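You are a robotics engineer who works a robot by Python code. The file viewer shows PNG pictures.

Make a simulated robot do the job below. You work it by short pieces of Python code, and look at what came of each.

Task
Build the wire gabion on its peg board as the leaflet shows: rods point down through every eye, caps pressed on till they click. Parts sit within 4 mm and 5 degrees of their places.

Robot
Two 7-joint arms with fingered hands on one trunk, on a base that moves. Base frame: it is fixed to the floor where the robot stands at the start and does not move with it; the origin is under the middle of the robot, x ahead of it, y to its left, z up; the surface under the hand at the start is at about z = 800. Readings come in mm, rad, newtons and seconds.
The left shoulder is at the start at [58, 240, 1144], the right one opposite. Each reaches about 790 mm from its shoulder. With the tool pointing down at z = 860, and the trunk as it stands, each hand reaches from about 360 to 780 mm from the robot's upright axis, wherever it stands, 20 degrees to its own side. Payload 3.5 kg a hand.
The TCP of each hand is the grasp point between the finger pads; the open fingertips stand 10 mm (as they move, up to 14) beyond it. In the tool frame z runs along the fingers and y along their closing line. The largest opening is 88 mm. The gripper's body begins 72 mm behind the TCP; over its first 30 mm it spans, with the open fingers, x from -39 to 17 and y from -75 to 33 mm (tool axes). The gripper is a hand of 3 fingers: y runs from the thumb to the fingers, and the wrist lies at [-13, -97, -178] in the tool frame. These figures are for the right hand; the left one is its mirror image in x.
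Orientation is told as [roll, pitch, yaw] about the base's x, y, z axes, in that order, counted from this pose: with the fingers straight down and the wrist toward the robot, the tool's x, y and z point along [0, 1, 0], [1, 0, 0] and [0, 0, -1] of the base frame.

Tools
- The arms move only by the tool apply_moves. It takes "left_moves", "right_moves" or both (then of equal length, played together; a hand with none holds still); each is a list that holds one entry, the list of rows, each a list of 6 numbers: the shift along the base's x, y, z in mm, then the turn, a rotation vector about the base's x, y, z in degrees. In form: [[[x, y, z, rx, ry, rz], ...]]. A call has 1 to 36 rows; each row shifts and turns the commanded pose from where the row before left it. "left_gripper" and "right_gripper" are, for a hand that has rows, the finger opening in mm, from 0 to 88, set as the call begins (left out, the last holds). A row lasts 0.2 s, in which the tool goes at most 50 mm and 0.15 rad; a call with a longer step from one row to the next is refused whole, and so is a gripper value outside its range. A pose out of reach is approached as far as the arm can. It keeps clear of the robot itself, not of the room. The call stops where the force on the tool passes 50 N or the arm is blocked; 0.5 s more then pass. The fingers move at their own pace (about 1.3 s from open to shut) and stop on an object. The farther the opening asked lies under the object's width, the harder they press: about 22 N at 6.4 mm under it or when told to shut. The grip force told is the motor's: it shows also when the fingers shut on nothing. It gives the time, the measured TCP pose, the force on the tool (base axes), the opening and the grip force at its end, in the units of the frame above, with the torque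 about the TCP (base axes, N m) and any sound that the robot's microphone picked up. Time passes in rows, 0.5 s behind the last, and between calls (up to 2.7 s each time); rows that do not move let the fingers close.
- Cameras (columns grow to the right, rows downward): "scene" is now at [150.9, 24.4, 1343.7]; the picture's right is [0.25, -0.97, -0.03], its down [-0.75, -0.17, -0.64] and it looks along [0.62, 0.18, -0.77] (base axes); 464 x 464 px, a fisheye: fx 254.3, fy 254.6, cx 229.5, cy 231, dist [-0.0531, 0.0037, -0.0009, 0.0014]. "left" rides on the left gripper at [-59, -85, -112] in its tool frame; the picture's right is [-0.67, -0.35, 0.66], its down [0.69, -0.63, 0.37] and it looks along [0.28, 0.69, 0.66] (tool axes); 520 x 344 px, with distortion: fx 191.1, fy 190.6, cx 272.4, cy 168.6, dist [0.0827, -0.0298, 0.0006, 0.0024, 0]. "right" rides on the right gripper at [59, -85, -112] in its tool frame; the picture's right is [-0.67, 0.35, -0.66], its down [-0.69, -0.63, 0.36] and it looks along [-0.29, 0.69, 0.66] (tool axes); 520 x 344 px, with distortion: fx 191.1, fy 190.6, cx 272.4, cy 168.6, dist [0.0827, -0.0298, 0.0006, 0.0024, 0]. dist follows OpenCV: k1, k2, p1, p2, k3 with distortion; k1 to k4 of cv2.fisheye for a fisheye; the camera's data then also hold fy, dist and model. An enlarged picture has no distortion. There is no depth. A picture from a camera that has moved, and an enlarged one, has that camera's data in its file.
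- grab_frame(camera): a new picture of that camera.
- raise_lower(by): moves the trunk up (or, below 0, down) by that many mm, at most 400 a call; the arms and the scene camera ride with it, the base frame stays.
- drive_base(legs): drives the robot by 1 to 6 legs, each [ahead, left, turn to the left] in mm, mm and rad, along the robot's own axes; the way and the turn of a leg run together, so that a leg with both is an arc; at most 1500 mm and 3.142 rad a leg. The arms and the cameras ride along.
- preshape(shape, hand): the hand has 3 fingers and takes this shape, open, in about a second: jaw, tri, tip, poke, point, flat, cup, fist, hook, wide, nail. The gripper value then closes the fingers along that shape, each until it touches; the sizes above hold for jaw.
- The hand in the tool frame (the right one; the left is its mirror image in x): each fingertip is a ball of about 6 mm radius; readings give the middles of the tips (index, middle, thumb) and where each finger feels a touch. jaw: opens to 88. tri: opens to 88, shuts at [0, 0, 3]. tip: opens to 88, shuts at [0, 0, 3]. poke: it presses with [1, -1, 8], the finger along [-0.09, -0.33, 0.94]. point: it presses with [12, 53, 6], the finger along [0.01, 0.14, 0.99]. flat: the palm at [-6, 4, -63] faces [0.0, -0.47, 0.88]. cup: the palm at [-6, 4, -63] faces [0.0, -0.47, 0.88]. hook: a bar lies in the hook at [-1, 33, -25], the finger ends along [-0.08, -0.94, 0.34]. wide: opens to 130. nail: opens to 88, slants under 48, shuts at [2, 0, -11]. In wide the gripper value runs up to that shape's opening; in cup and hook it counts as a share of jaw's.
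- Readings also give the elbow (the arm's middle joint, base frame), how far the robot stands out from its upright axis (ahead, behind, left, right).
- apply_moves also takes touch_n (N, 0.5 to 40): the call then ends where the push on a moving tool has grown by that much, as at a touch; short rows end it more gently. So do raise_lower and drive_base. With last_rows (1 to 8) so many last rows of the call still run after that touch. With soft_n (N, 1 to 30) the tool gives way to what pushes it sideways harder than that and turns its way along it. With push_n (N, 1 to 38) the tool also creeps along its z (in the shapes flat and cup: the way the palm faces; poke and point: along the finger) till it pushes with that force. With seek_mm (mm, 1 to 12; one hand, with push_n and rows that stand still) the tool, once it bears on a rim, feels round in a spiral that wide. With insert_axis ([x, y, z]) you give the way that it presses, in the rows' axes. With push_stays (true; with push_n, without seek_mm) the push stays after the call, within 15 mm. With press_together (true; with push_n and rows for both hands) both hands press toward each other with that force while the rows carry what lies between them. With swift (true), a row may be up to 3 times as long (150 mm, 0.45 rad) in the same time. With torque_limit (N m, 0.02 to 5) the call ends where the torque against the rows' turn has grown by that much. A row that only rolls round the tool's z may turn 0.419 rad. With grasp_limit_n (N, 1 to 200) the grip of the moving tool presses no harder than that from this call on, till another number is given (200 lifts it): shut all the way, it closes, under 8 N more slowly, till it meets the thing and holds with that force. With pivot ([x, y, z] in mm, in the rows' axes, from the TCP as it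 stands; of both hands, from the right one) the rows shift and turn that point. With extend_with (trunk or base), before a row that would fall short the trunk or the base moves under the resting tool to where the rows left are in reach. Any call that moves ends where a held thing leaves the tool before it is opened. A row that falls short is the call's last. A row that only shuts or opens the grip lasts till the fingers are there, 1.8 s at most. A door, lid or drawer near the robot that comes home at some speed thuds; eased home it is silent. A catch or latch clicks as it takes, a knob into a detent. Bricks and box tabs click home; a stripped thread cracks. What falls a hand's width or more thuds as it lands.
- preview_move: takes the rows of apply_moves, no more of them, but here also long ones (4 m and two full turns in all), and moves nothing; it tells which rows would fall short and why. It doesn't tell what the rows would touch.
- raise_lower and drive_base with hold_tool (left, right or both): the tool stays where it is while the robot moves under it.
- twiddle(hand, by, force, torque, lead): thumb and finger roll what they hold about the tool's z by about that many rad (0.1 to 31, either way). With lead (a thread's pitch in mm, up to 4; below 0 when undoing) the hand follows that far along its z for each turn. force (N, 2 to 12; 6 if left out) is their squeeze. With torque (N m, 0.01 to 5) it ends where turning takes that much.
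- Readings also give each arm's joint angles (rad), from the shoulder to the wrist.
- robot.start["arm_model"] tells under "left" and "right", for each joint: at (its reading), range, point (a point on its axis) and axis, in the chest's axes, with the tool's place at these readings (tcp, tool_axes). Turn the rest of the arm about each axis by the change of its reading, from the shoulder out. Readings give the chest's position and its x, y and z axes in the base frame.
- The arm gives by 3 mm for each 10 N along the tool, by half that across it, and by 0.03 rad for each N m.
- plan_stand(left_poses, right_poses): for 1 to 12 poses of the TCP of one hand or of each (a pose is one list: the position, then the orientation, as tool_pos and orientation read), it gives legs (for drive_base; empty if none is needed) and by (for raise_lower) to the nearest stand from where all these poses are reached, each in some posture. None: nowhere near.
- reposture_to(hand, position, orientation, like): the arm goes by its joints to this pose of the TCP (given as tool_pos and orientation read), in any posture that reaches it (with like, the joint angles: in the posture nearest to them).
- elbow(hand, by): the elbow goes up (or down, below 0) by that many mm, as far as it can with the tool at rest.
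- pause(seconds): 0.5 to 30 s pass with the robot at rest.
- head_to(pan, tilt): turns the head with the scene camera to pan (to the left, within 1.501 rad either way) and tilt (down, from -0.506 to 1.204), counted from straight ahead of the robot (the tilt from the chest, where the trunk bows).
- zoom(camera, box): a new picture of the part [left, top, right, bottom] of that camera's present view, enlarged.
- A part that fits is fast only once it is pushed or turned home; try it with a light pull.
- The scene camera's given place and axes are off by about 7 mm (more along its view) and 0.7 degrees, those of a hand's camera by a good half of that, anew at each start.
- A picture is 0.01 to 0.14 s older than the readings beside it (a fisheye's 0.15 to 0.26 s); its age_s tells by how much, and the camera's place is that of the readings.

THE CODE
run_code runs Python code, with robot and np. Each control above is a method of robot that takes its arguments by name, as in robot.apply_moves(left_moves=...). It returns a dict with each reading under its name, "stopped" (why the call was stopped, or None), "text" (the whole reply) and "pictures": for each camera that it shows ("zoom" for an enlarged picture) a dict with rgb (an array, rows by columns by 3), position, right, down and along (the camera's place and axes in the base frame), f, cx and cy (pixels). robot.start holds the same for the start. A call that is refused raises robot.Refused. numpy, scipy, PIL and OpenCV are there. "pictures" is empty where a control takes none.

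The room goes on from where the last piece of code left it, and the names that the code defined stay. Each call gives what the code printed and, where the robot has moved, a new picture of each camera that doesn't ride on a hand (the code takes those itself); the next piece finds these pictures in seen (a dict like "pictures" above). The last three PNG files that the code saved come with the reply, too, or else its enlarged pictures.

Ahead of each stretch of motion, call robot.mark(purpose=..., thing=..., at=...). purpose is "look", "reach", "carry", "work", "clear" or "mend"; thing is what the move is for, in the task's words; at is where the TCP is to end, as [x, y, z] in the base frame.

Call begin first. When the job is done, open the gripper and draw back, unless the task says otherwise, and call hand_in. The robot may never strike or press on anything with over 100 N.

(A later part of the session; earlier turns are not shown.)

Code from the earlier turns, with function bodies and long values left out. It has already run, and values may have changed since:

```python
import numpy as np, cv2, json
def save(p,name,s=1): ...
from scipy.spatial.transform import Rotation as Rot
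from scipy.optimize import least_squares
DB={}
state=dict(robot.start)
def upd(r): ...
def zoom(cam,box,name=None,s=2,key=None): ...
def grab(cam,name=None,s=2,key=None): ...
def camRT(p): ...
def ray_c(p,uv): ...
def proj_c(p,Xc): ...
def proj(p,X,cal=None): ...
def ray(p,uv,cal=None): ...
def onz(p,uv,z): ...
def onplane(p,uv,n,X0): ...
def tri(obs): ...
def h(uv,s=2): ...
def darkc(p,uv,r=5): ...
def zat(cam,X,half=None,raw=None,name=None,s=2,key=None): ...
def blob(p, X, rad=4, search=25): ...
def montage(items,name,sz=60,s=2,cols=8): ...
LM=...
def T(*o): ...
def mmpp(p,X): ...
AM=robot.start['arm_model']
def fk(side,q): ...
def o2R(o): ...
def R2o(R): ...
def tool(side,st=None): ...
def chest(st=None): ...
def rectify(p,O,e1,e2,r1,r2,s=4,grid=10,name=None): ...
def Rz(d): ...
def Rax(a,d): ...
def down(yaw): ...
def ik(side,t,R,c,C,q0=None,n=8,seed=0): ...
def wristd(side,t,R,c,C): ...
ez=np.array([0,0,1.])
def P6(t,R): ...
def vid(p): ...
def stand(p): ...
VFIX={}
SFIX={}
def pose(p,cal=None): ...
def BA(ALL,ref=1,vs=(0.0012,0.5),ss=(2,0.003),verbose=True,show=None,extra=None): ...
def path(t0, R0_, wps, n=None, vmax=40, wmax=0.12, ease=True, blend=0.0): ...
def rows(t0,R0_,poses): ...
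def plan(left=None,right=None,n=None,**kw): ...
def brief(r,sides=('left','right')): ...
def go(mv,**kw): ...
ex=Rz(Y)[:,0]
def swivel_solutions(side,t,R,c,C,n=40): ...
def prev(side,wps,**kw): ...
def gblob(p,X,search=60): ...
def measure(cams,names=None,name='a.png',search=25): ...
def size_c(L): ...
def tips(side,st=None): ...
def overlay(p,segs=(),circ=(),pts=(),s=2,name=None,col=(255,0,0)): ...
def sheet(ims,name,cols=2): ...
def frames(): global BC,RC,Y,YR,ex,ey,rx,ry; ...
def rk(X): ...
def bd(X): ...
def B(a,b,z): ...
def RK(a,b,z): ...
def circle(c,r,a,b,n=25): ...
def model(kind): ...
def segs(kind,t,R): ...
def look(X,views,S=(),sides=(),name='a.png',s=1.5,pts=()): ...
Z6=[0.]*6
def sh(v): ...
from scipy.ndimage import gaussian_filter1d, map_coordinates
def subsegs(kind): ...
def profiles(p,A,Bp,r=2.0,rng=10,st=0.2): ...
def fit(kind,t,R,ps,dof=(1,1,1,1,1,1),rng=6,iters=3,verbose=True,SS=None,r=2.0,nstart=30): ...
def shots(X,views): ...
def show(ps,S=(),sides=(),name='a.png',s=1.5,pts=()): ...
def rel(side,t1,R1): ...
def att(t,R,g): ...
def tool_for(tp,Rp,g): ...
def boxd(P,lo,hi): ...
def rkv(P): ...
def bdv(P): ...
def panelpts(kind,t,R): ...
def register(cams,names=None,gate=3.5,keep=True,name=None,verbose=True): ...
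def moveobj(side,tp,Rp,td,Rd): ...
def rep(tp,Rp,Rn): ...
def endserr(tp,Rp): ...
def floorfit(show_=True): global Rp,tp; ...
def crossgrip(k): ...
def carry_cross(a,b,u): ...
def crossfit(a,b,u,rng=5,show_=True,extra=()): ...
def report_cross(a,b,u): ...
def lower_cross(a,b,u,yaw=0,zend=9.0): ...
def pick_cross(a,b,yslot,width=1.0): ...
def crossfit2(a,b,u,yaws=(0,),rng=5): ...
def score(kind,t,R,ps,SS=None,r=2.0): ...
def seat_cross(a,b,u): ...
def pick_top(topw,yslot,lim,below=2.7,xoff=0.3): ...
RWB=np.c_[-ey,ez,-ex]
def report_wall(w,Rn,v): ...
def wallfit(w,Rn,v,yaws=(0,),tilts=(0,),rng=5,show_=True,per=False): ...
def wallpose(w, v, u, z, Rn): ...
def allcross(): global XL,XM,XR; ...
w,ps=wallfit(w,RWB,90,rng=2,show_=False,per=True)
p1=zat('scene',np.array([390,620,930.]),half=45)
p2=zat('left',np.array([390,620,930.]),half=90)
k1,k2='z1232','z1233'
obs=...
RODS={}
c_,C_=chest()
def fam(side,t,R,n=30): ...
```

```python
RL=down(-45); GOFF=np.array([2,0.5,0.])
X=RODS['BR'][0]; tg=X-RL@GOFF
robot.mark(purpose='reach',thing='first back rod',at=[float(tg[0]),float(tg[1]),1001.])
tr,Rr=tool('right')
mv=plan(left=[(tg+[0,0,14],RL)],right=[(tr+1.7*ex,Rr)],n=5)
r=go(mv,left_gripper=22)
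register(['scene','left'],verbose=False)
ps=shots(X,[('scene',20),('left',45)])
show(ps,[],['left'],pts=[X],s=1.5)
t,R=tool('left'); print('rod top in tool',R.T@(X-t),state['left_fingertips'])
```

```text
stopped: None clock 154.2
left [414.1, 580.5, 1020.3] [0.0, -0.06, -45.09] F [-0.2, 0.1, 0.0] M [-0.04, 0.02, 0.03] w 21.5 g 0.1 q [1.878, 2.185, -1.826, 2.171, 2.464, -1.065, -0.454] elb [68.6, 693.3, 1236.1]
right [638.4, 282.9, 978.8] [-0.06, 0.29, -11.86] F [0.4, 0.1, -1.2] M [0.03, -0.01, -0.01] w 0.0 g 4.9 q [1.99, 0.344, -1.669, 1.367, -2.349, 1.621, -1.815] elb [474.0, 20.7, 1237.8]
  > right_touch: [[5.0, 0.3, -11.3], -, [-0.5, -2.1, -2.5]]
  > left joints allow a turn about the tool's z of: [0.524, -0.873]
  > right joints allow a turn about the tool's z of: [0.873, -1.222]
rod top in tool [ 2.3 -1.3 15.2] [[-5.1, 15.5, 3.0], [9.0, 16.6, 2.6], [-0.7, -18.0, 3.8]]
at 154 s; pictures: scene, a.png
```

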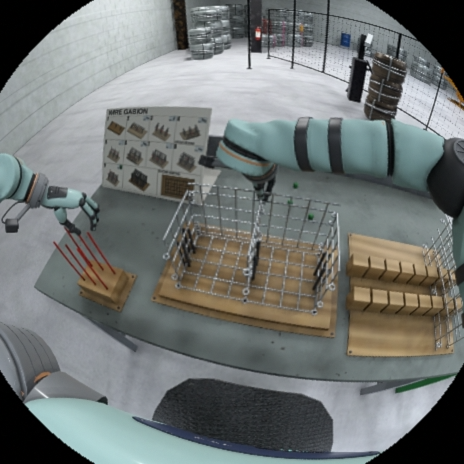

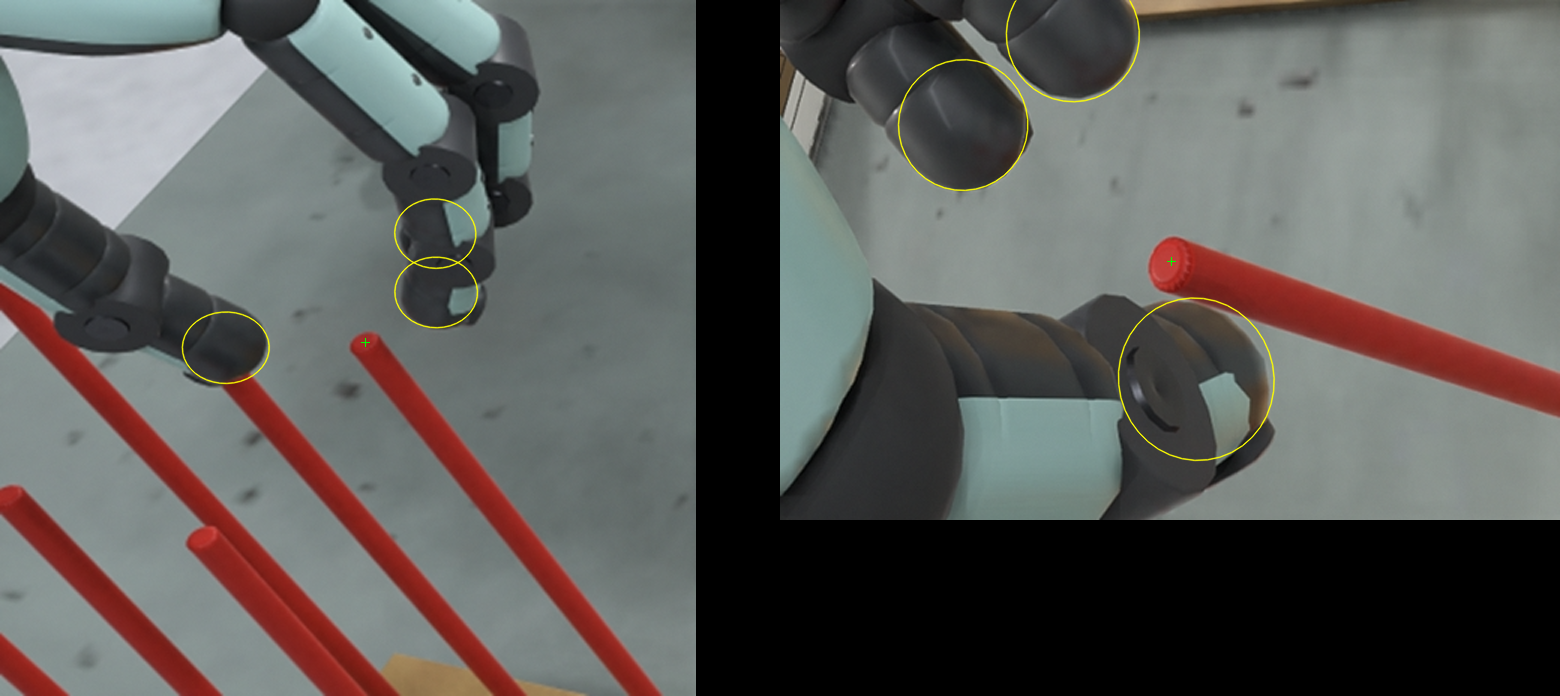

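```python
t,R=tool('left'); d=X-(t+R@[2,-0.3,-4.5])
r=go({'left_moves':[[sh(d*0.55),sh(d*0.45)]]})
r=go({'left_moves':[[Z6,Z6]]},left_gripper=0,grasp_limit_n=6); print(state['left_fingertips'])
ps=shots(X,[('scene',20),('left',45)])
show(ps,[],['left'],pts=[X],s=1.5)
t,R=tool('left'); print('rod top in tool',R.T@(X-t))
```

```text
stopped: None clock 155.1
left [412.8, 582.4, 999.3] [0.0, -0.06, -45.09] F [-0.6, 0.1, -0.3] M [-0.04, -0.01, 0.02] w 21.5 g 0.1 q [1.85, 2.18, -1.873, 2.18, 2.429, -0.99, -0.511] elb [68.6, 691.7, 1234.2]
  > right_touch: [[5.1, -1.4, -11.0], -, [-0.4, -2.4, -1.9]]
  > left joints allow a turn about the tool's z of: [0.698, -0.873]
stopped: None clock 156.6
left [412.8, 582.4, 999.3] [0.0, -0.06, -45.09] F [-0.6, 0.6, -1.0] M [0.01, 0.02, -0.01] w 0.0 g 3.9 q [1.85, 2.178, -1.873, 2.18, 2.429, -0.99, -0.511] elb [68.6, 691.7, 1234.2]
  > left_mean force: [-0.06, 0.11, 0.05]
  > left_touch: [-, [4.0, 6.2, 1.0], -]
  > right_mean force: [0.28, 0.38, -0.92]
  > right_touch: [[5.5, -0.7, -11.4], -, [-1.6, -2.5, -1.7]]
  > left joints allow a turn about the tool's z of: [0.698, -0.873]
[[-3.5, 1.6, 2.8], [8.1, 4.6, 2.2], [-0.1, -1.2, 0.7]]
rod top in tool [ 1.9  1.  -5.8]
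at 157 s; pictures: scene, a.png
```

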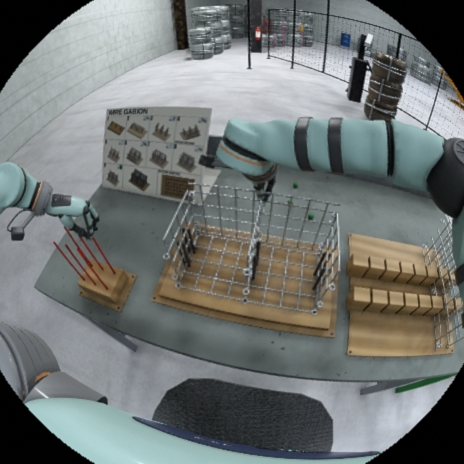

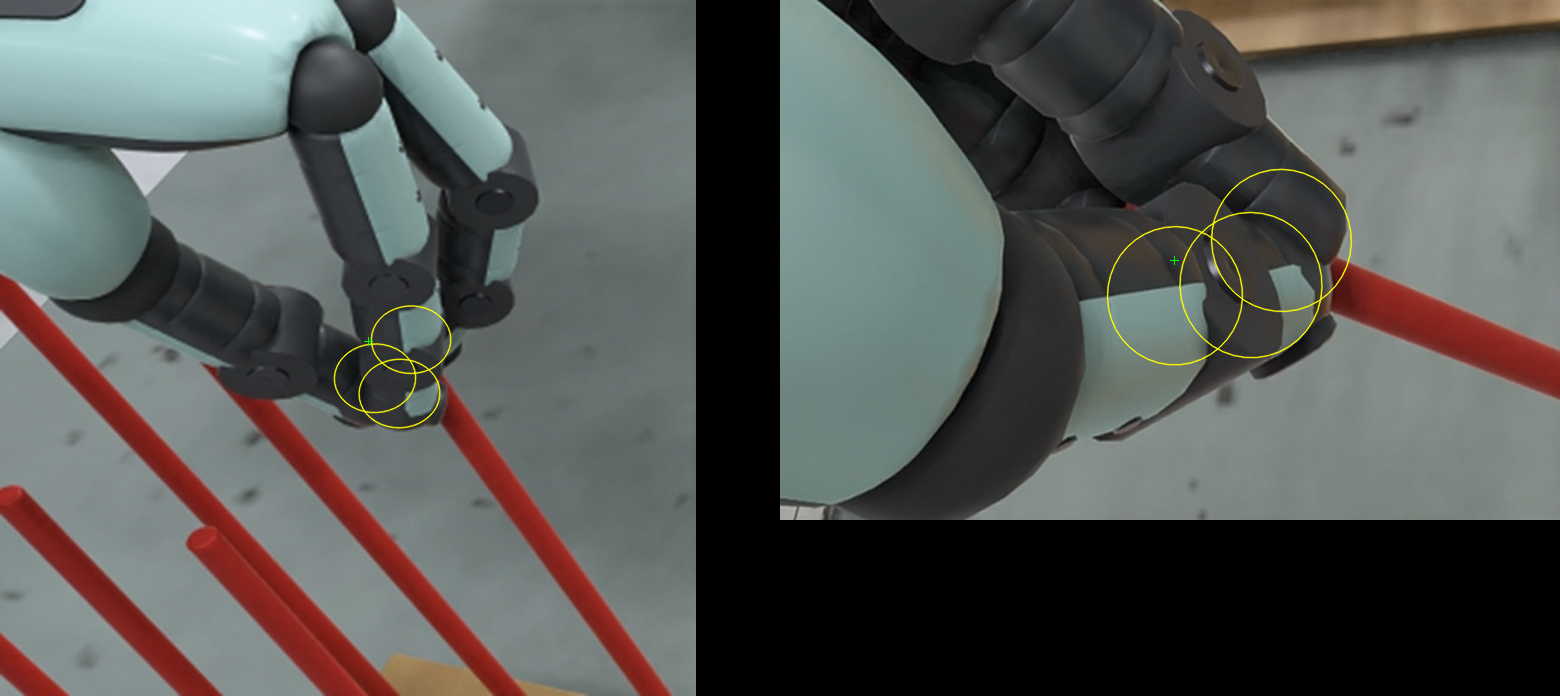

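```python
def redness(p):
    a=np.asarray(p['rgb']).astype(np.float32); return (a[...,0]-np.maximum(a[...,1],a[...,2]))/(a[...,0]+a[...,1]+a[...,2]+30)
def rodobs(p,A,Bp,rng=8,n=40,r=2.5):
    # centre offsets of a red rod near the segment A-B
    R,t=pose(p); rd=redness(p); H,W=rd.shape; d=(Bp-A)/np.linalg.norm(Bp-A); out=[]
    o=np.arange(-rng-r-2,rng+r+2,0.1)
    for s in np.linspace(0,1,n):
        X=A+(Bp-A)*s; v=X-t
        if v@R[:,2]<25: continue
        m=np.cross(d,v); m/=np.linalg.norm(m); uv=proj(p,X+o[:,None]*m)
        ins=(uv[:,0]>1)&(uv[:,0]<W-2)&(uv[:,1]>1)&(uv[:,1]<H-2)
        if ins.mean()<0.5: continue
        pr=map_coordinates(rd,[uv[:,1],uv[:,0]],order=1,mode='nearest')
        if pr.max()<0.2: continue
        k=np.r_[0,(pr>max(0.55*pr.max(),0.16)).astype(int),0]; e=np.diff(k); best=None
        for i,j in zip(np.nonzero(e==1)[0],np.nonzero(e==-1)[0]):
            if i==0 or j>=len(o) or not(ins[i-1] and ins[j]): continue
            wd=(j-i)*0.1; c=(o[i]+o[j-1])/2
            if abs(wd-2*r)<1.3 and (best is None or abs(c)<abs(best[0])): best=(c,wd)
        if best: out.append((s,X+best[0]*m,m,best[1]))
    return out
def rodfit(ps,A,Bp,rng=8,verbose=True):
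    A=np.array(A,float);Bp=np.array(Bp,float)
    for it in range(3):
        O=[rodobs(p,A,Bp,rng if it==0 else 3) for p in ps if p is not None]; ob=sum(O,[])
        if len(ob)<6: print('few obs',len(ob)); return A,Bp
        def res(x):
            a=A+[x[0],x[1],0]; b=Bp+[x[2],x[3],0]
            return np.r_[[(a+(b-a)*s-X)@m for s,X,m,_ in ob],x*0.01]
        s=least_squares(res,np.zeros(4),loss='cauchy',f_scale=0.4); A=A+[*s.x[:2],0]; Bp=Bp+[*s.x[2:],0]
    if verbose: print('n',[len(o) for o in O],'rms',np.sqrt(np.mean(s.fun[:-4]**2)).round(2),'width',np.median([o[3] for o in ob]).round(2),'lean',np.degrees((A-Bp)[:2]/(A-Bp)[2]))
    return A,Bp
ps=shots(X-70*ez,[('scene',39),('left',90)])
A_,B_=rodfit(ps,X,RODS['BR'][1]); t,R=tool('left'); print(A_,B_,'top in tool',R.T@(A_-t))
show(ps,[np.array([A_,B_])],['left'])
```

```text
n [34, 33] rms 0.03 width 4.3 lean [ 1.8 -1.2]
[ 417.5  579.4 1005.1] [412.5 582.6 850.4] top in tool [ 1.2  5.5 -5.8]
at 157 s; pictures: a.png
```

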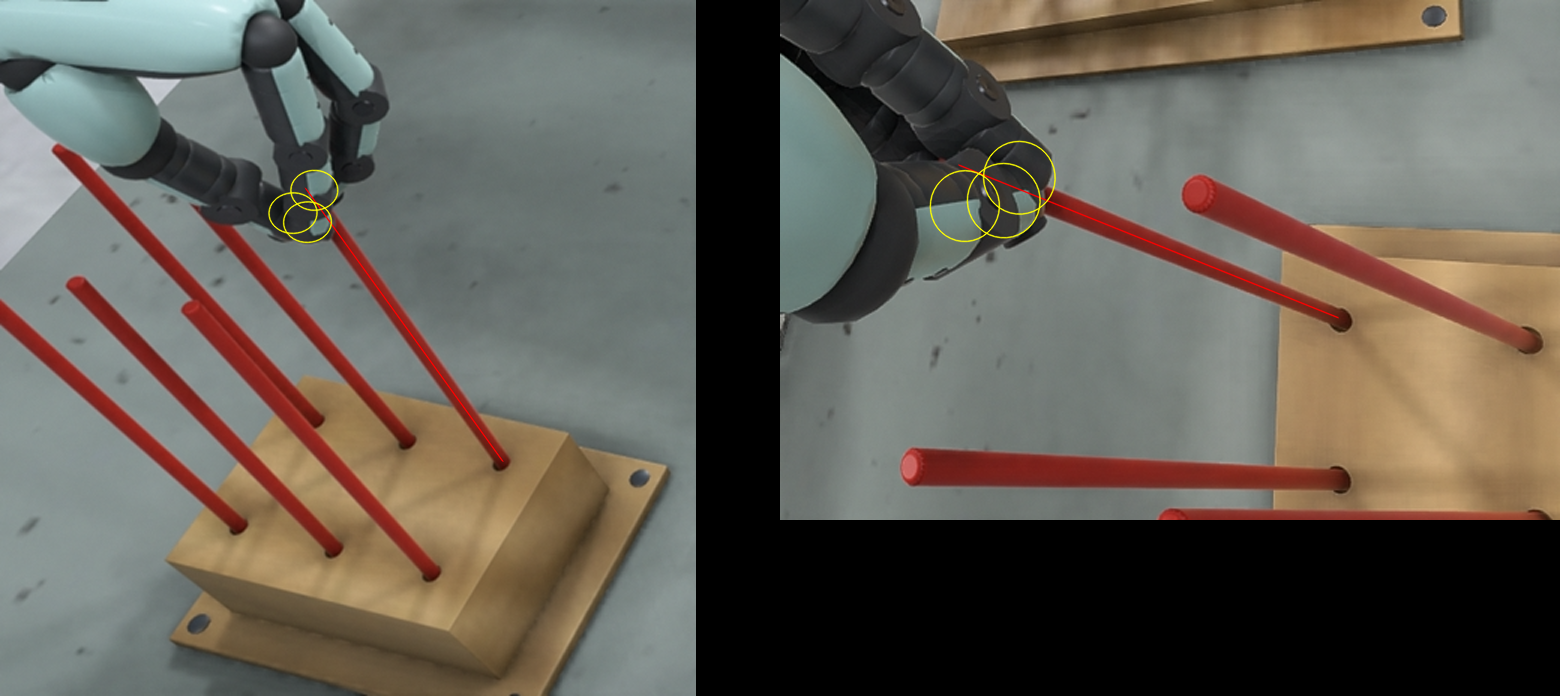

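```python
robot.mark(purpose='mend',thing='first back rod',at=[413,582,1024])
r=go({'left_moves':[[sh([0,0,2]),sh([0,0,10]),sh([0,0,12])]]},left_gripper=22)
r=upd(robot.preshape(shape='tip',hand='left')); brief(r,['left']); print(state['left_fingertips'])
ps=shots(X-30*ez,[('scene',45),('left',130)])
A_,B_=rodfit(ps,X,RODS['BR'][1]); t,R=tool('left'); print(A_,B_,'top in tool',R.T@(A_-t))
show(ps,[np.array([A_,B_])],['left'])
```

```text
stopped: None clock 157.6
left [413.0, 582.0, 1024.7] [0.11, -0.06, -45.09] F [-0.6, 0.2, 0.7] M [0.02, 0.0, 0.01] w 19.5 g 0.0 q [1.864, 2.192, -1.798, 2.173, 2.477, -1.077, -0.447] elb [67.3, 688.3, 1236.3]
  > right_touch: [[5.3, -0.6, -10.9], -, [-0.3, -2.5, -2.1]]
  > left joints allow a turn about the tool's z of: [0.524, -1.047]
stopped: None clock 158.5
left [413.0, 582.0, 1024.3] [0.0, -0.06, -45.09] F [0.2, -0.3, -0.5] M [-0.01, -0.04, 0.01] w 81.9 g 0.1 q [1.864, 2.192, -1.799, 2.173, 2.478, -1.077, -0.449] elb [67.3, 688.3, 1236.3]
  > right_touch: [[4.8, 0.1, -11.5], -, [0.3, -2.8, -2.1]]
[[0.1, 48.0, 2.2], [7.6, -1.6, -37.4], [-0.2, -49.1, 2.2]]
n [40, 40] rms 0.07 width 4.1 lean [-0.  0.]
[ 411.6  582.9 1005.1] [411.6 582.9 850.4] top in tool [-0.3 -1.7 19.2]
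at 159 s; pictures: scene, a.png
```

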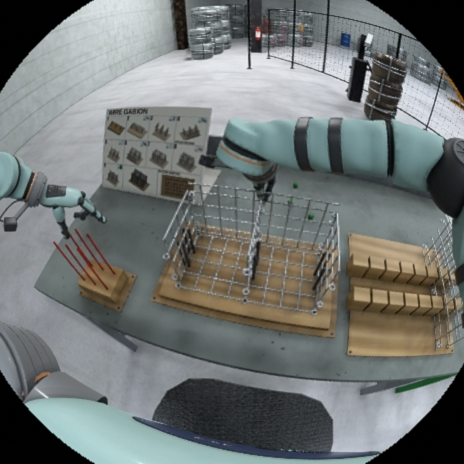

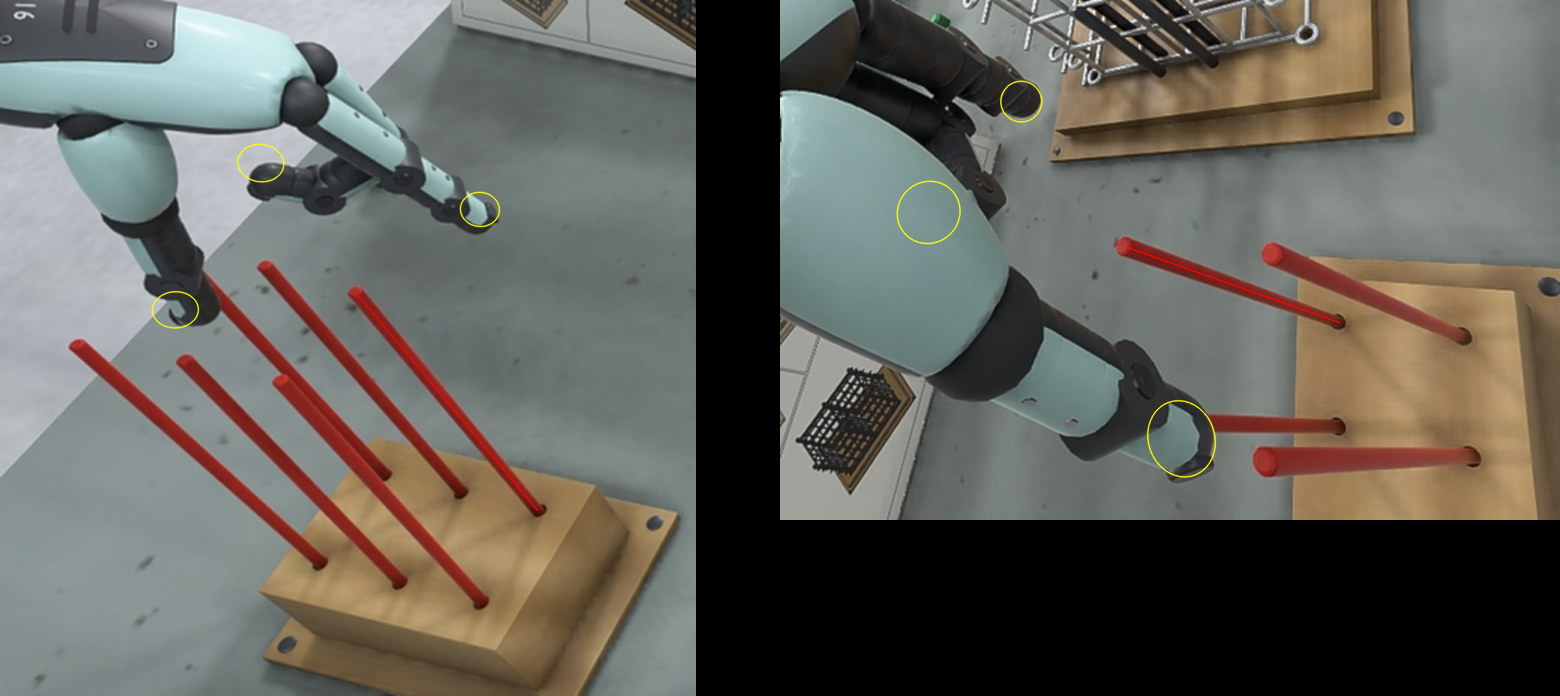

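```python
X=A_.copy()
robot.mark(purpose='reach',thing='first back rod',at=[float(X[0]),float(X[1]),1000.])
t,R=tool('left'); d=X-(t+R@[0,-0.5,13])
r=go({'left_moves':[[sh(d*k) for k in(0.1,0.15,0.25,0.5)]]},left_gripper=14); print(state['left_fingertips'])
ps=shots(X-30*ez,[('scene',30),('left',60)])
A_,B_=rodfit(ps,X,RODS['BR'][1]); t,R=tool('left'); print(A_,B_,'top in tool',R.T@(A_-t))
show(ps,[np.array([A_,B_])],['left'])
```

```text
stopped: None clock 161.2
left [411.3, 581.6, 1018.2] [0.0, -0.06, -45.03] F [-0.9, 0.5, 0.7] M [0.0, -0.01, 0.01] w 13.4 g 0.0 q [1.857, 2.19, -1.813, 2.173, 2.47, -1.058, -0.468] elb [66.5, 692.0, 1237.9]
  > right_touch: [[3.7, -0.9, -10.9], -, [0.7, -3.7, -2.7]]
  > left joints allow a turn about the tool's z of: [0.698, -0.873]
[[0.9, 12.2, 2.4], [6.7, -2.7, -39.4], [0.0, -13.7, 2.3]]
n [40, 38] rms 0.06 width 4.4 lean [ 0. -0.]
[ 411.8  583.3 1005.1] [411.7 583.4 850.4] top in tool [ 1.6 -0.8 13.1]
at 161 s; pictures: scene, a.png
```

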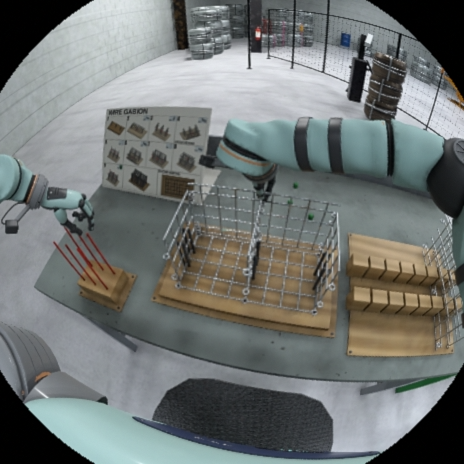

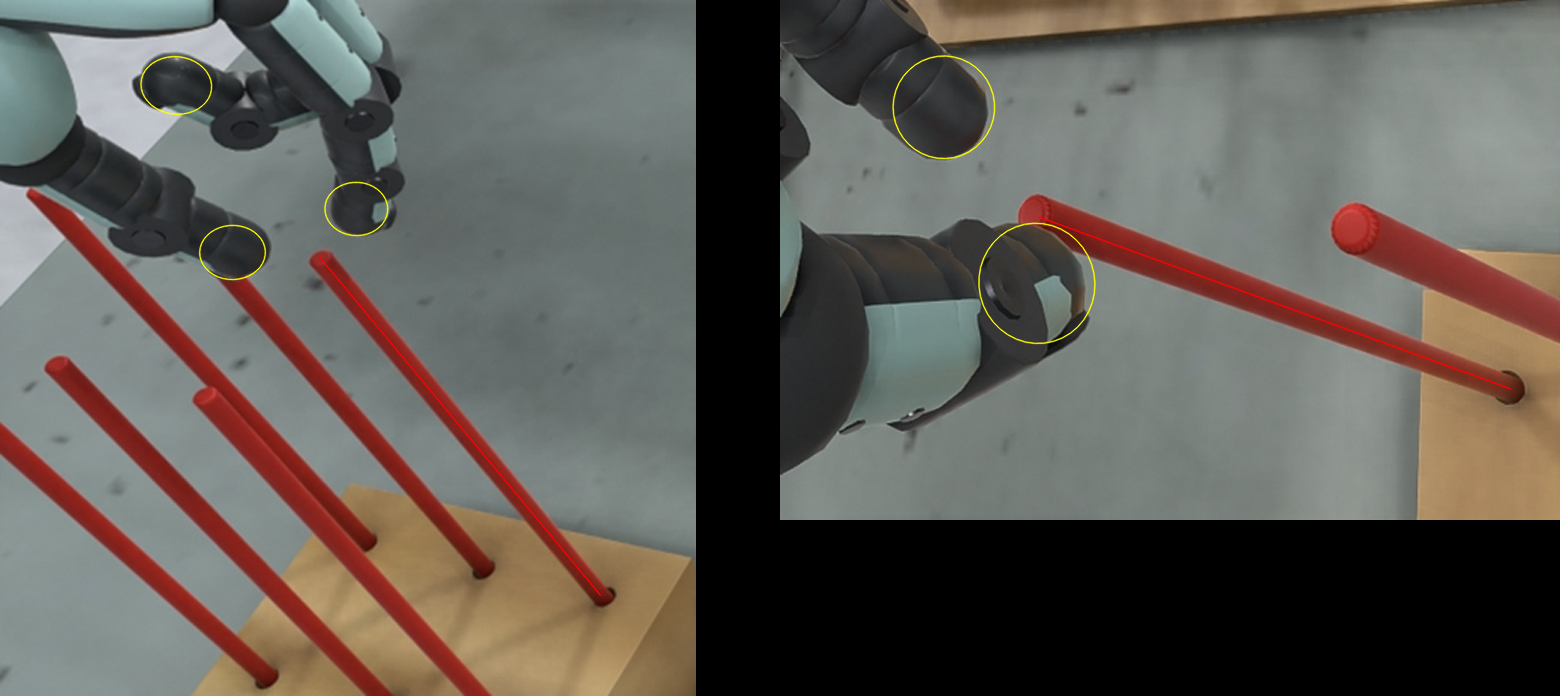

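```python
X=A_.copy()
t,R=tool('left'); d=X-(t+R@[0.45,-0.7,-4.5])
r=go({'left_moves':[[sh(d*0.55),sh(d*0.45)]]}); print(state['left_fingertips'])
register(['scene','left'],verbose=True)
ps=shots(X-30*ez,[('scene',30),('left',60)])
A_,B_=rodfit(ps,X,RODS['BR'][1]); t,R=tool('left'); print(A_,B_,'top in tool',R.T@(A_-t))
ps=shots(X,[('scene',12),('left',30)])
show(ps,[np.array([A_,B_])],['left'])
```

```text
stopped: None clock 162.0
left [414.3, 582.9, 1001.3] [0.0, -0.06, -45.03] F [-0.4, 0.1, 0.1] M [0.01, 0.02, 0.02] w 13.4 g 0.0 q [1.833, 2.178, -1.855, 2.175, 2.442, -0.991, -0.518] elb [72.2, 690.4, 1235.4]
  > right_touch: [[3.6, -1.4, -11.2], -, [0.3, -3.6, -2.7]]
  > left joints allow a turn about the tool's z of: [0.698, -0.873]
[[0.9, 12.2, 2.4], [6.7, -2.7, -39.4], [0.0, -13.7, 2.3]]
scene fix [-0.  -0.2 -0.2] [-0.2 -0.4  0.2] {'sFL': 0.1, 'sFR': 0.3, 'rFL': 0.1, 'rFR': 0.2, 'rBL': 0.2, 'bFL': 0.1, 'bFR': 0.1, 'bBR': 0.0}
left fix [ 0.1  0.9 -0.6] [-0.4 -0.1 -0.3] {'sFL': 0.1, 'bFR': 0.1}
n [40, 40] rms 0.07 width 4.4 lean [ 0.  -0.1]
[ 411.6  582.5 1005.1] [411.6 582.7 850.4] top in tool [-2.1 -1.6 -3.8]
at 162 s; pictures: scene, a.png
```

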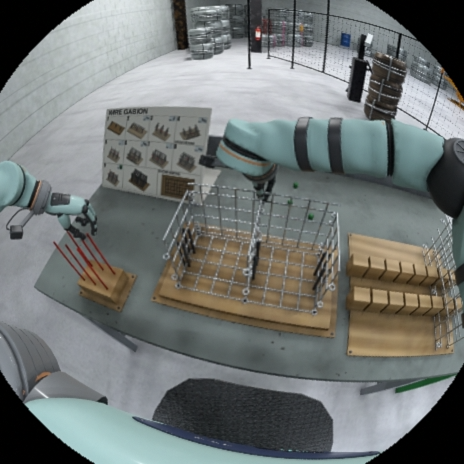

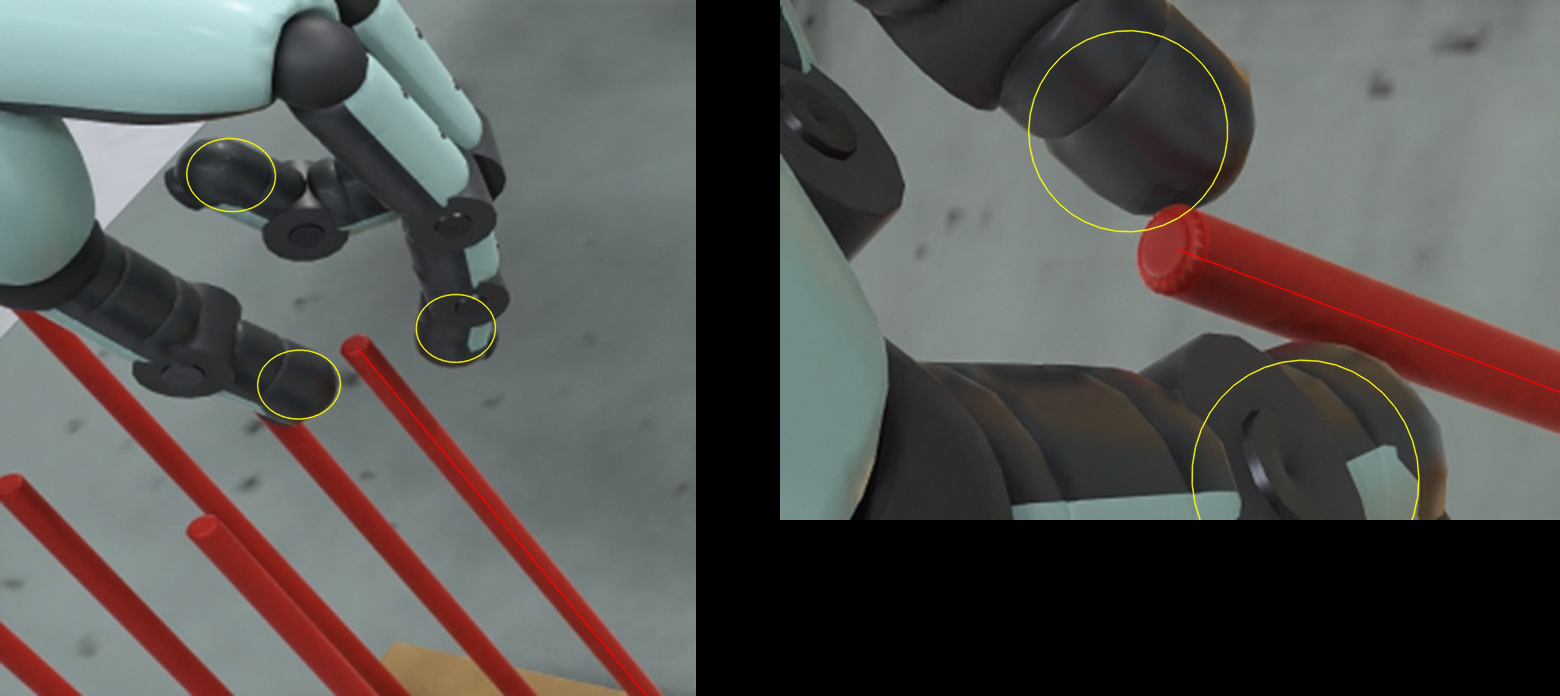

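```python
seenv=set()
for k in list(DB)[-400:]:
    p=DB[k]
    if p['cam']!='left': continue
    st=p['state']; key=tuple(st['left_tool_pos'])
    if key in seenv: continue
    seenv.add(key); t,R=tool('left',st)
    c,C=chest(st); a,b,_=fk('left',st['left_joint angles'])
    print(k,t,'cam in tool',R.T@(np.array(p['position'])-t),'fk-t',c+C@a-t)
```

```text
z755 [ 399.1  601.5 1108.4] cam in tool [ -59.   -84.3 -113.2] fk-t [-2.8 -2.9  3.5]
z781 [ 398.9  601.6 1108.4] cam in tool [ -59.   -84.3 -113.2] fk-t [-2.8 -2.9  3.6]
z807 [ 398.7  601.4 1108.6] cam in tool [ -59.   -84.3 -113.1] fk-t [-2.6 -3.3  3.8]
z838 [ 400.1  599.8 1108.5] cam in tool [ -60.   -85.1 -112.2] fk-t [-3.8 -1.7  3.3]
z855 [ 400.2  599.7 1108.5] cam in tool [ -59.9  -85.  -112.2] fk-t [-3.6 -1.7  3.2]
z859 [ 400.1  599.7 1108.5] cam in tool [ -60.   -85.1 -112.2] fk-t [-3.6 -1.7  3.3]
z879 [ 399.   600.9 1109.2] cam in tool [ -60.2  -85.2 -111.3] fk-t [-3.1 -1.7  1.3]
z907 [ 399.   601.  1109.1] cam in tool [ -60.2  -85.2 -111.4] fk-t [-3.  -1.8  1.4]
z964 [ 398.8  601.  1109.2] cam in tool [ -60.2  -85.1 -111.3] fk-t [-2.7 -1.7  1.4]
z989 [ 398.7  600.4 1109.5] cam in tool [ -60.3  -85.2 -111.3] fk-t [-1.5 -2.3  2.5]
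z1005 [ 400.4  601.4 1109.9] cam in tool [ -60.8  -86.1 -112. ] fk-t [-4.1 -2.5  2.2]
z1017 [ 399.1  601.3 1109.1] cam in tool [ -59.5  -84.8 -111.6] fk-t [-1.9 -2.1  1.8]
z1040 [ 399.2  601.4 1109. ] cam in tool [ -59.4  -84.7 -111.6] fk-t [-1.7 -3.2  2.1]
z1179 [ 398.9  601.3 1109.1] cam in tool [ -59.5  -84.8 -111.6] fk-t [-0.9 -1.4  3.1]
z1244 [ 414.1  580.5 1020.3] cam in tool [ -57.8  -86.1 -111.8] fk-t [-0.9 -1.   2.5]
z1253 [412.8 582.4 999.3] cam in tool [ -59.8  -85.6 -113.9] fk-t [-1.3 -2.1  3.7]
z1257 [ 413.   582.  1024.3] cam in tool [ -60.   -85.4 -113. ] fk-t [-1.2 -2.5  2.9]
z1259 [ 411.3  581.6 1018.2] cam in tool [ -57.2  -85.3 -112.6] fk-t [ 0.4 -1.2  3.5]
z1270 [ 414.3  582.9 1001.3] cam in tool [ -59.3  -85.8 -112.5] fk-t [-2.2 -1.5  3.2]
at 162 s; pictures: none, as the robot has not moved
```

```python
MOUNT={}
for cam in('left','right'):
    sv=set();L=[];Rs=[]
    for k,p in DB.items():
        if p['cam']!=cam or 'state' not in p: continue
        key=tuple(p['state'][cam+'_tool_pos'])
        if key in sv: continue
        sv.add(key); f=VFIX.pop(vid(p),None); R2,t2=pose(p)
        if f is not None: VFIX[vid(p)]=f
        SFx=SFIX.get(stand(p))
        if SFx is not None and np.abs(SFx).max()>1e-6: continue
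        t,R=tool(cam,p['state']); L.append(R.T@(t2-t)); Rs.append(R.T@R2)
    Rm=Rot.from_matrix(Rs).mean(); MOUNT[cam]=(np.median(L,0),Rm.as_matrix()); print(cam,len(L),MOUNT[cam][0],np.std(L,0),np.degrees(np.std((Rot.from_matrix(Rs)*Rm.inv()).as_rotvec(),0)))
def camtool(p):
    R2,t2=pose(p); tm,Rm=MOUNT[p['cam']]; R=R2@Rm.T; return t2-R@tm,R
def showt(ps,S=(),side='left',tp_=None,name='a.png',s=1.5,pts=()):
    ims=[]
    for p in ps:
        if p is None: continue
        t,R=camtool(p) if p['cam']==side else (tp_ or tool(side))
        ims.append(overlay(p,segs=S,circ=[(t+R@np.array(x),6) for x in state[side+'_fingertips']],pts=pts,s=s))
    sheet(ims,name)
tc,Rc=camtool(ps[1]); print('tool by camera',tc,'reading',tool('left')[0])
Xt,e=tri([(ps[0],h((355,345),1.5)),(ps[1],h((1166-780,252),1.5))]); print('top',Xt,e,'in tool',Rc.T@(Xt-tc))
showt(ps,[np.array([A_,B_])],tp_=(tc,Rc))
```

```text
left 46 [ -57.4  -78.2 -104.2] [0.8 1.  0.7] [0.1 0.1 0.1]
right 47 [  52.5  -82.1 -112.8] [0.7 0.8 1. ] [0.1 0.1 0.1]
tool by camera [ 413.3  583.  1000.8] reading [ 414.3  582.9 1001.3]
top [ 411.9  582.8 1005.2] [0.2 0.2] in tool [-1.1 -0.7 -4.4]
at 162 s; pictures: a.png
```

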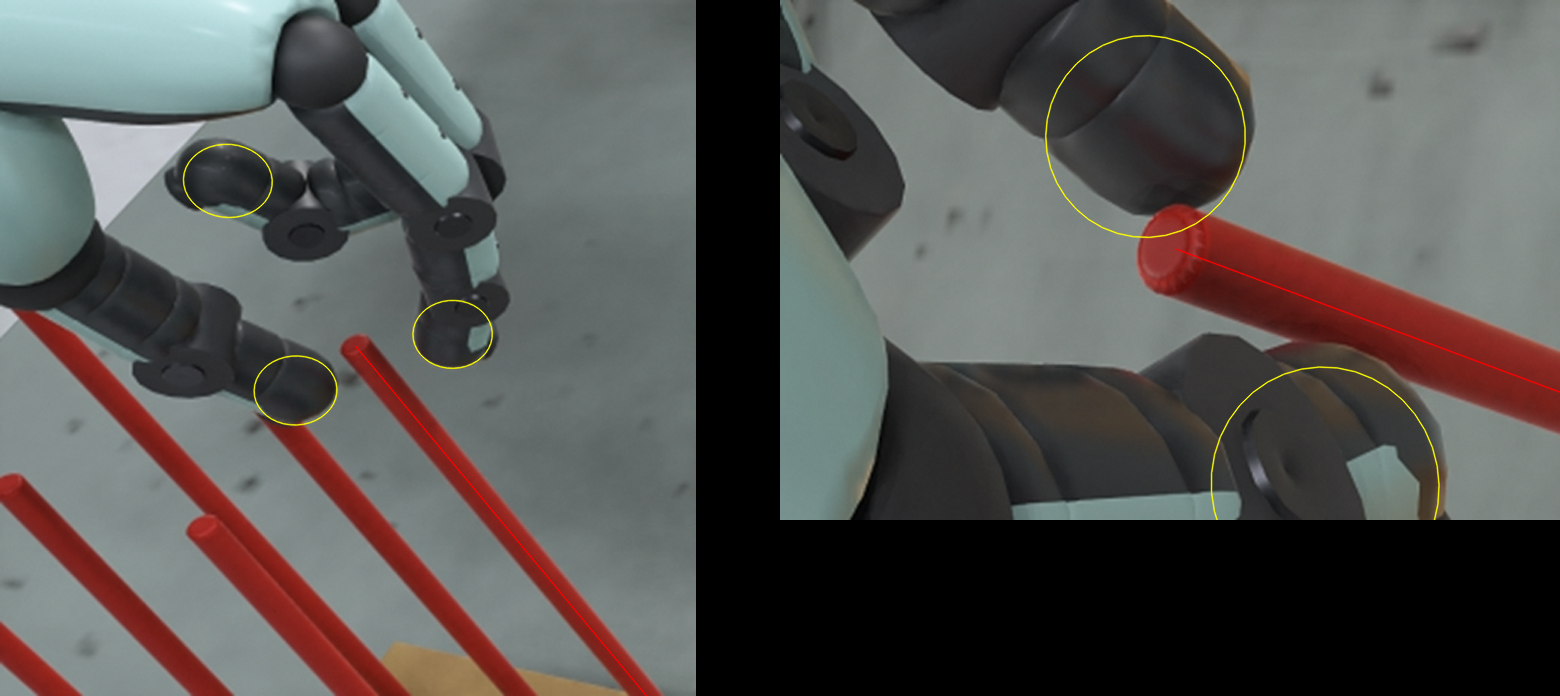

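```python
I_,e1=tri([(ps[0],h((455,331),1.5)),(ps[1],h((1155-780,118),1.5))]); Th,e2=tri([(ps[0],h((298,386),1.5)),(ps[1],h((1335-780,458),1.5))])
print(e1,e2,'index',Rc.T@(I_-tc),'thumb',Rc.T@(Th-tc),'rod',Rc.T@(Xt-tc))
```

```text
[0.6 0.6] [0.6 0.6] index [ 0.1 12.8  2. ] thumb [ -1.  -13.    1.5] rod [-1.1 -0.7 -4.4]
at 162 s; pictures: none, as the robot has not moved
```

```python
t,R=tool('left')
r=go({'left_moves':[[sh(R@[-1.0,0,0]),Z6]]},left_gripper=0,grasp_limit_n=5); print(state['left_fingertips'])
ps=shots(X-30*ez,[('scene',30),('left',60)])
A_,B_=rodfit(ps,Xt,RODS['BR'][1]); t,R=camtool(ps[1]); print(A_,B_,'top in tool',R.T@(A_-t))
ps=shots(X,[('scene',12),('left',30)])
showt(ps,[np.array([A_,B_])])
```

```text
stopped: None clock 163.5
left [413.8, 582.4, 1000.8] [-0.06, -0.06, -45.15] F [-0.2, 0.5, 0.2] M [-0.02, 0.0, -0.01] w 0.5 g 5.1 q [1.833, 2.178, -1.855, 2.176, 2.438, -0.988, -0.518] elb [72.2, 690.4, 1235.4]
  > left_touch: [[-1.4, 0.5, 4.2], -, [0.6, -4.2, 3.1]]
  > right_touch: [[4.8, -1.4, -10.4], -, [0.4, -3.1, -2.5]]
  > left joints allow a turn about the tool's z of: [0.698, -0.873]
[[-0.9, 5.3, 3.9], [6.8, -2.4, -44.7], [0.0, -8.2, 3.4]]
n [36, 33] rms 0.09 width 4.4 lean [ 0.3 -0.1]
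[ 412.1  582.8 1005.2] [411.4 583.2 850.4] top in tool [-0.2 -0.3 -4.4]
at 164 s; pictures: scene, a.png
```

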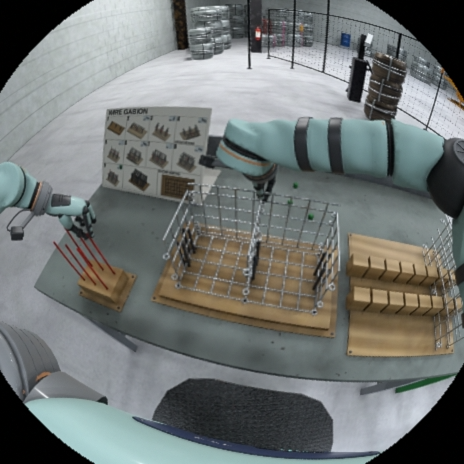

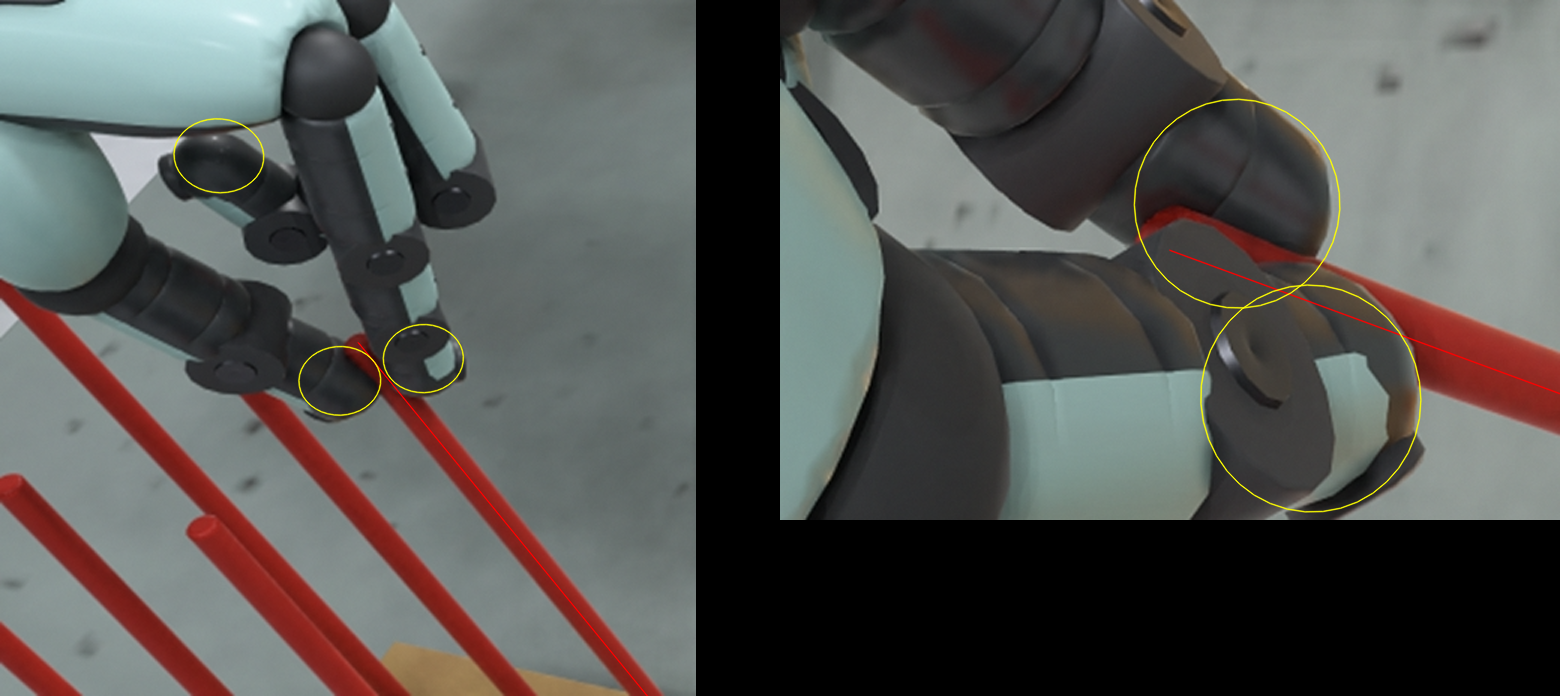

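```python
robot.mark(purpose='carry',thing='first back rod',at=[613,440,1001])
r=go({'left_moves':[[sh([0,0,z]) for z in(6,12,16,16,10)]]}); print(state['left_fingertips'])
t,R=tool('left')
ps=shots(t-100*ez,[('scene',50),('left',90)])
A_,B_=rodfit(ps,t+4*ez,t-180*ez,rng=12); t,R=camtool(ps[1]); print(A_,B_,'top in tool',R.T@(A_-t))
pt=shots(B_-10*ez,[('scene',14),('left',22)])
showt(ps+pt,[np.array([A_,B_])],s=1.2)
```

```text
stopped: None clock 165.0
left [411.6, 582.0, 1062.1] [0.06, -0.06, -45.15] F [0.2, -1.2, -1.2] M [0.02, -0.01, -0.02] w 0.5 g 4.8 q [1.927, 2.203, -1.728, 2.143, 2.55, -1.222, -0.353] elb [65.8, 688.1, 1234.7]
  > left_touch: [[-1.0, 2.0, 4.8], -, [0.2, -4.4, 2.5]]
  > right_touch: [[5.1, -0.3, -10.1], [-10.3, 5.0, -8.4], -]
  > left joints allow a turn about the tool's z of: [0.524, -1.222]
[[-0.9, 5.3, 3.9], [7.0, -3.4, -47.0], [0.0, -8.2, 3.4]]
n [36, 35] rms 0.04 width 4.1 lean [ 1.  -1.8]
[ 411.   582.3 1066.1] [407.8 588.  882.1] top in tool [-1.1 -1.3 -5.6]
at 165 s; pictures: scene, a.png
```

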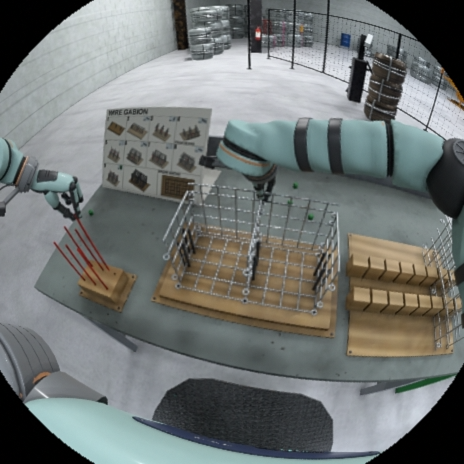

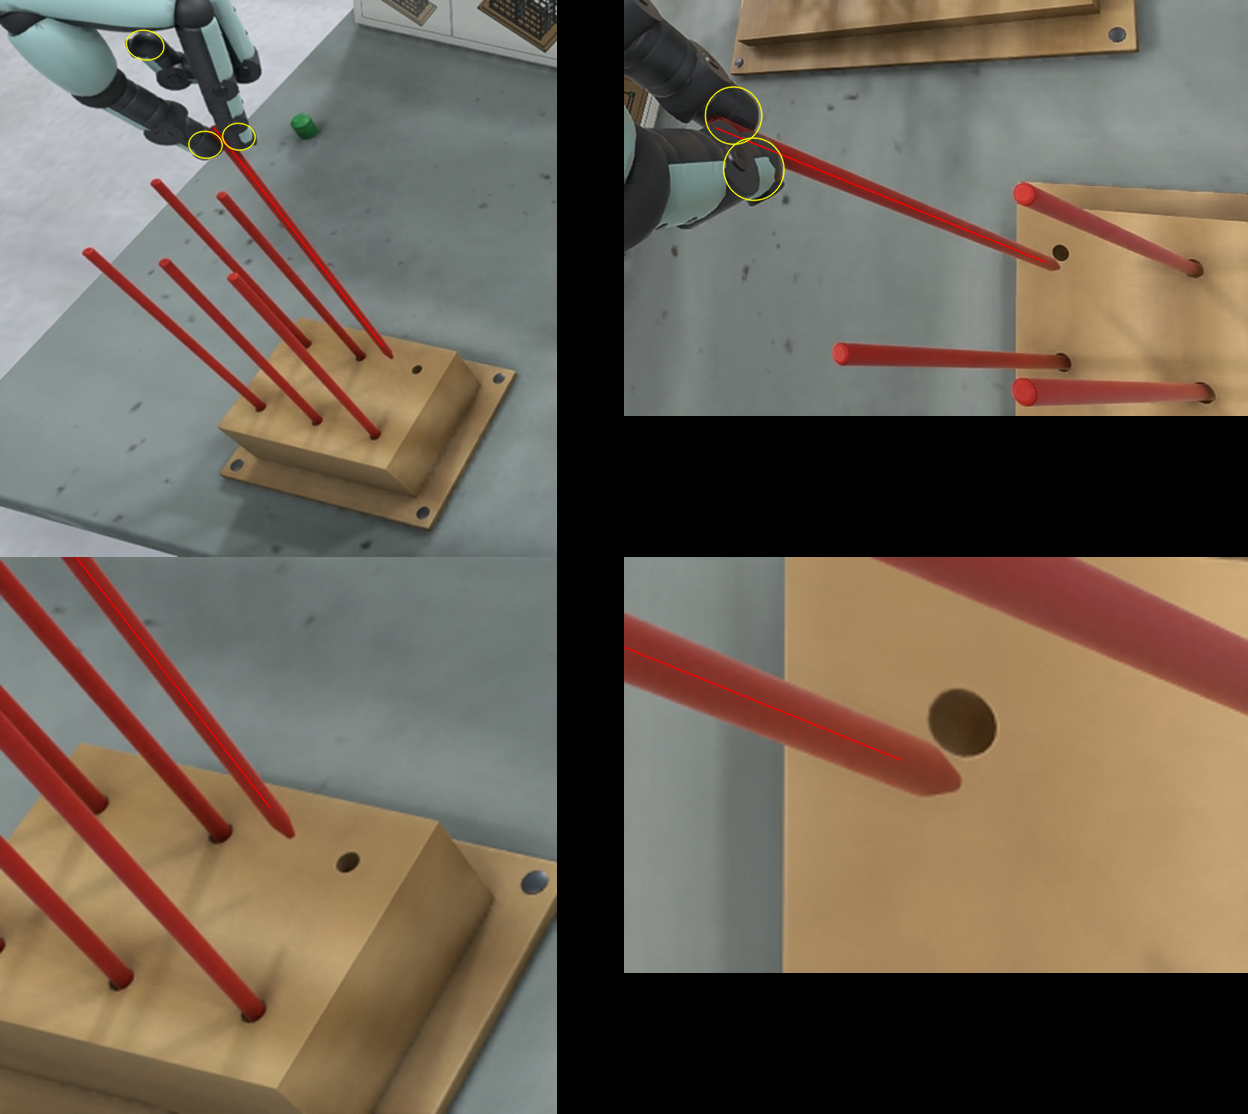

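```python
tip_,e=tri([(pt[0],h((293,279),1.2)),(pt[1],h((960-624,786-557),1.2))]); print('tip',tip_,e,'len',A_[2]-tip_[2]+1)
def plumb(A,Bp):
    d=(A-Bp)/np.linalg.norm(A-Bp); ax=np.cross(d,ez); return Rot.from_rotvec(ax).as_matrix()
t,R=tool('left'); Q=plumb(A_,B_); Rn_=Q@R
off=Q@(t-tip_)     # TCP relative to rod tip when plumb
H_=LM['hBL']
tg=np.array([H_[0]-2,H_[1],1000.])+off; print(tg)
mid=t+(tg-t)*0.55; mid[2]=tg[2]+4
mv=plan(left=[(mid,Rn_),(tg,Rn_)],n=11,blend=0.6); print(robot.preview_move(**mv)['text'])
P=t+np.cumsum(np.array(mv['left_moves'][0])[:,:3],0); print(np.c_[bd(P)[:,:2],P[:,2]-off[2]])
```

```text
tip [407.6 588.7 866.8] [0.3 0.3] len 200.33987101755588
[ 611.7  439.  1195.5]
every row is in reach
left fingertips at the last pose, as now bent (base frame): [[614.0, 435.0, 1190.0], [614.0, 448.0, 1241.0], [606.0, 445.0, 1191.0]]
[[ -99.9  312.7  877.4]
 [ -83.7  298.8  899.1]
 [ -67.6  285.   920.7]
 [ -51.4  271.1  942.3]
 [ -35.3  257.2  963.9]
 [ -19.1  243.3  985.6]
 [  -0.8  227.6 1000.1]
 [  21.1  208.8 1002.7]
 [  44.1  189.1 1001.6]
 [  67.1  169.3 1000.5]
 [  78.6  159.4 1000. ]]
at 165 s; pictures: scene
```

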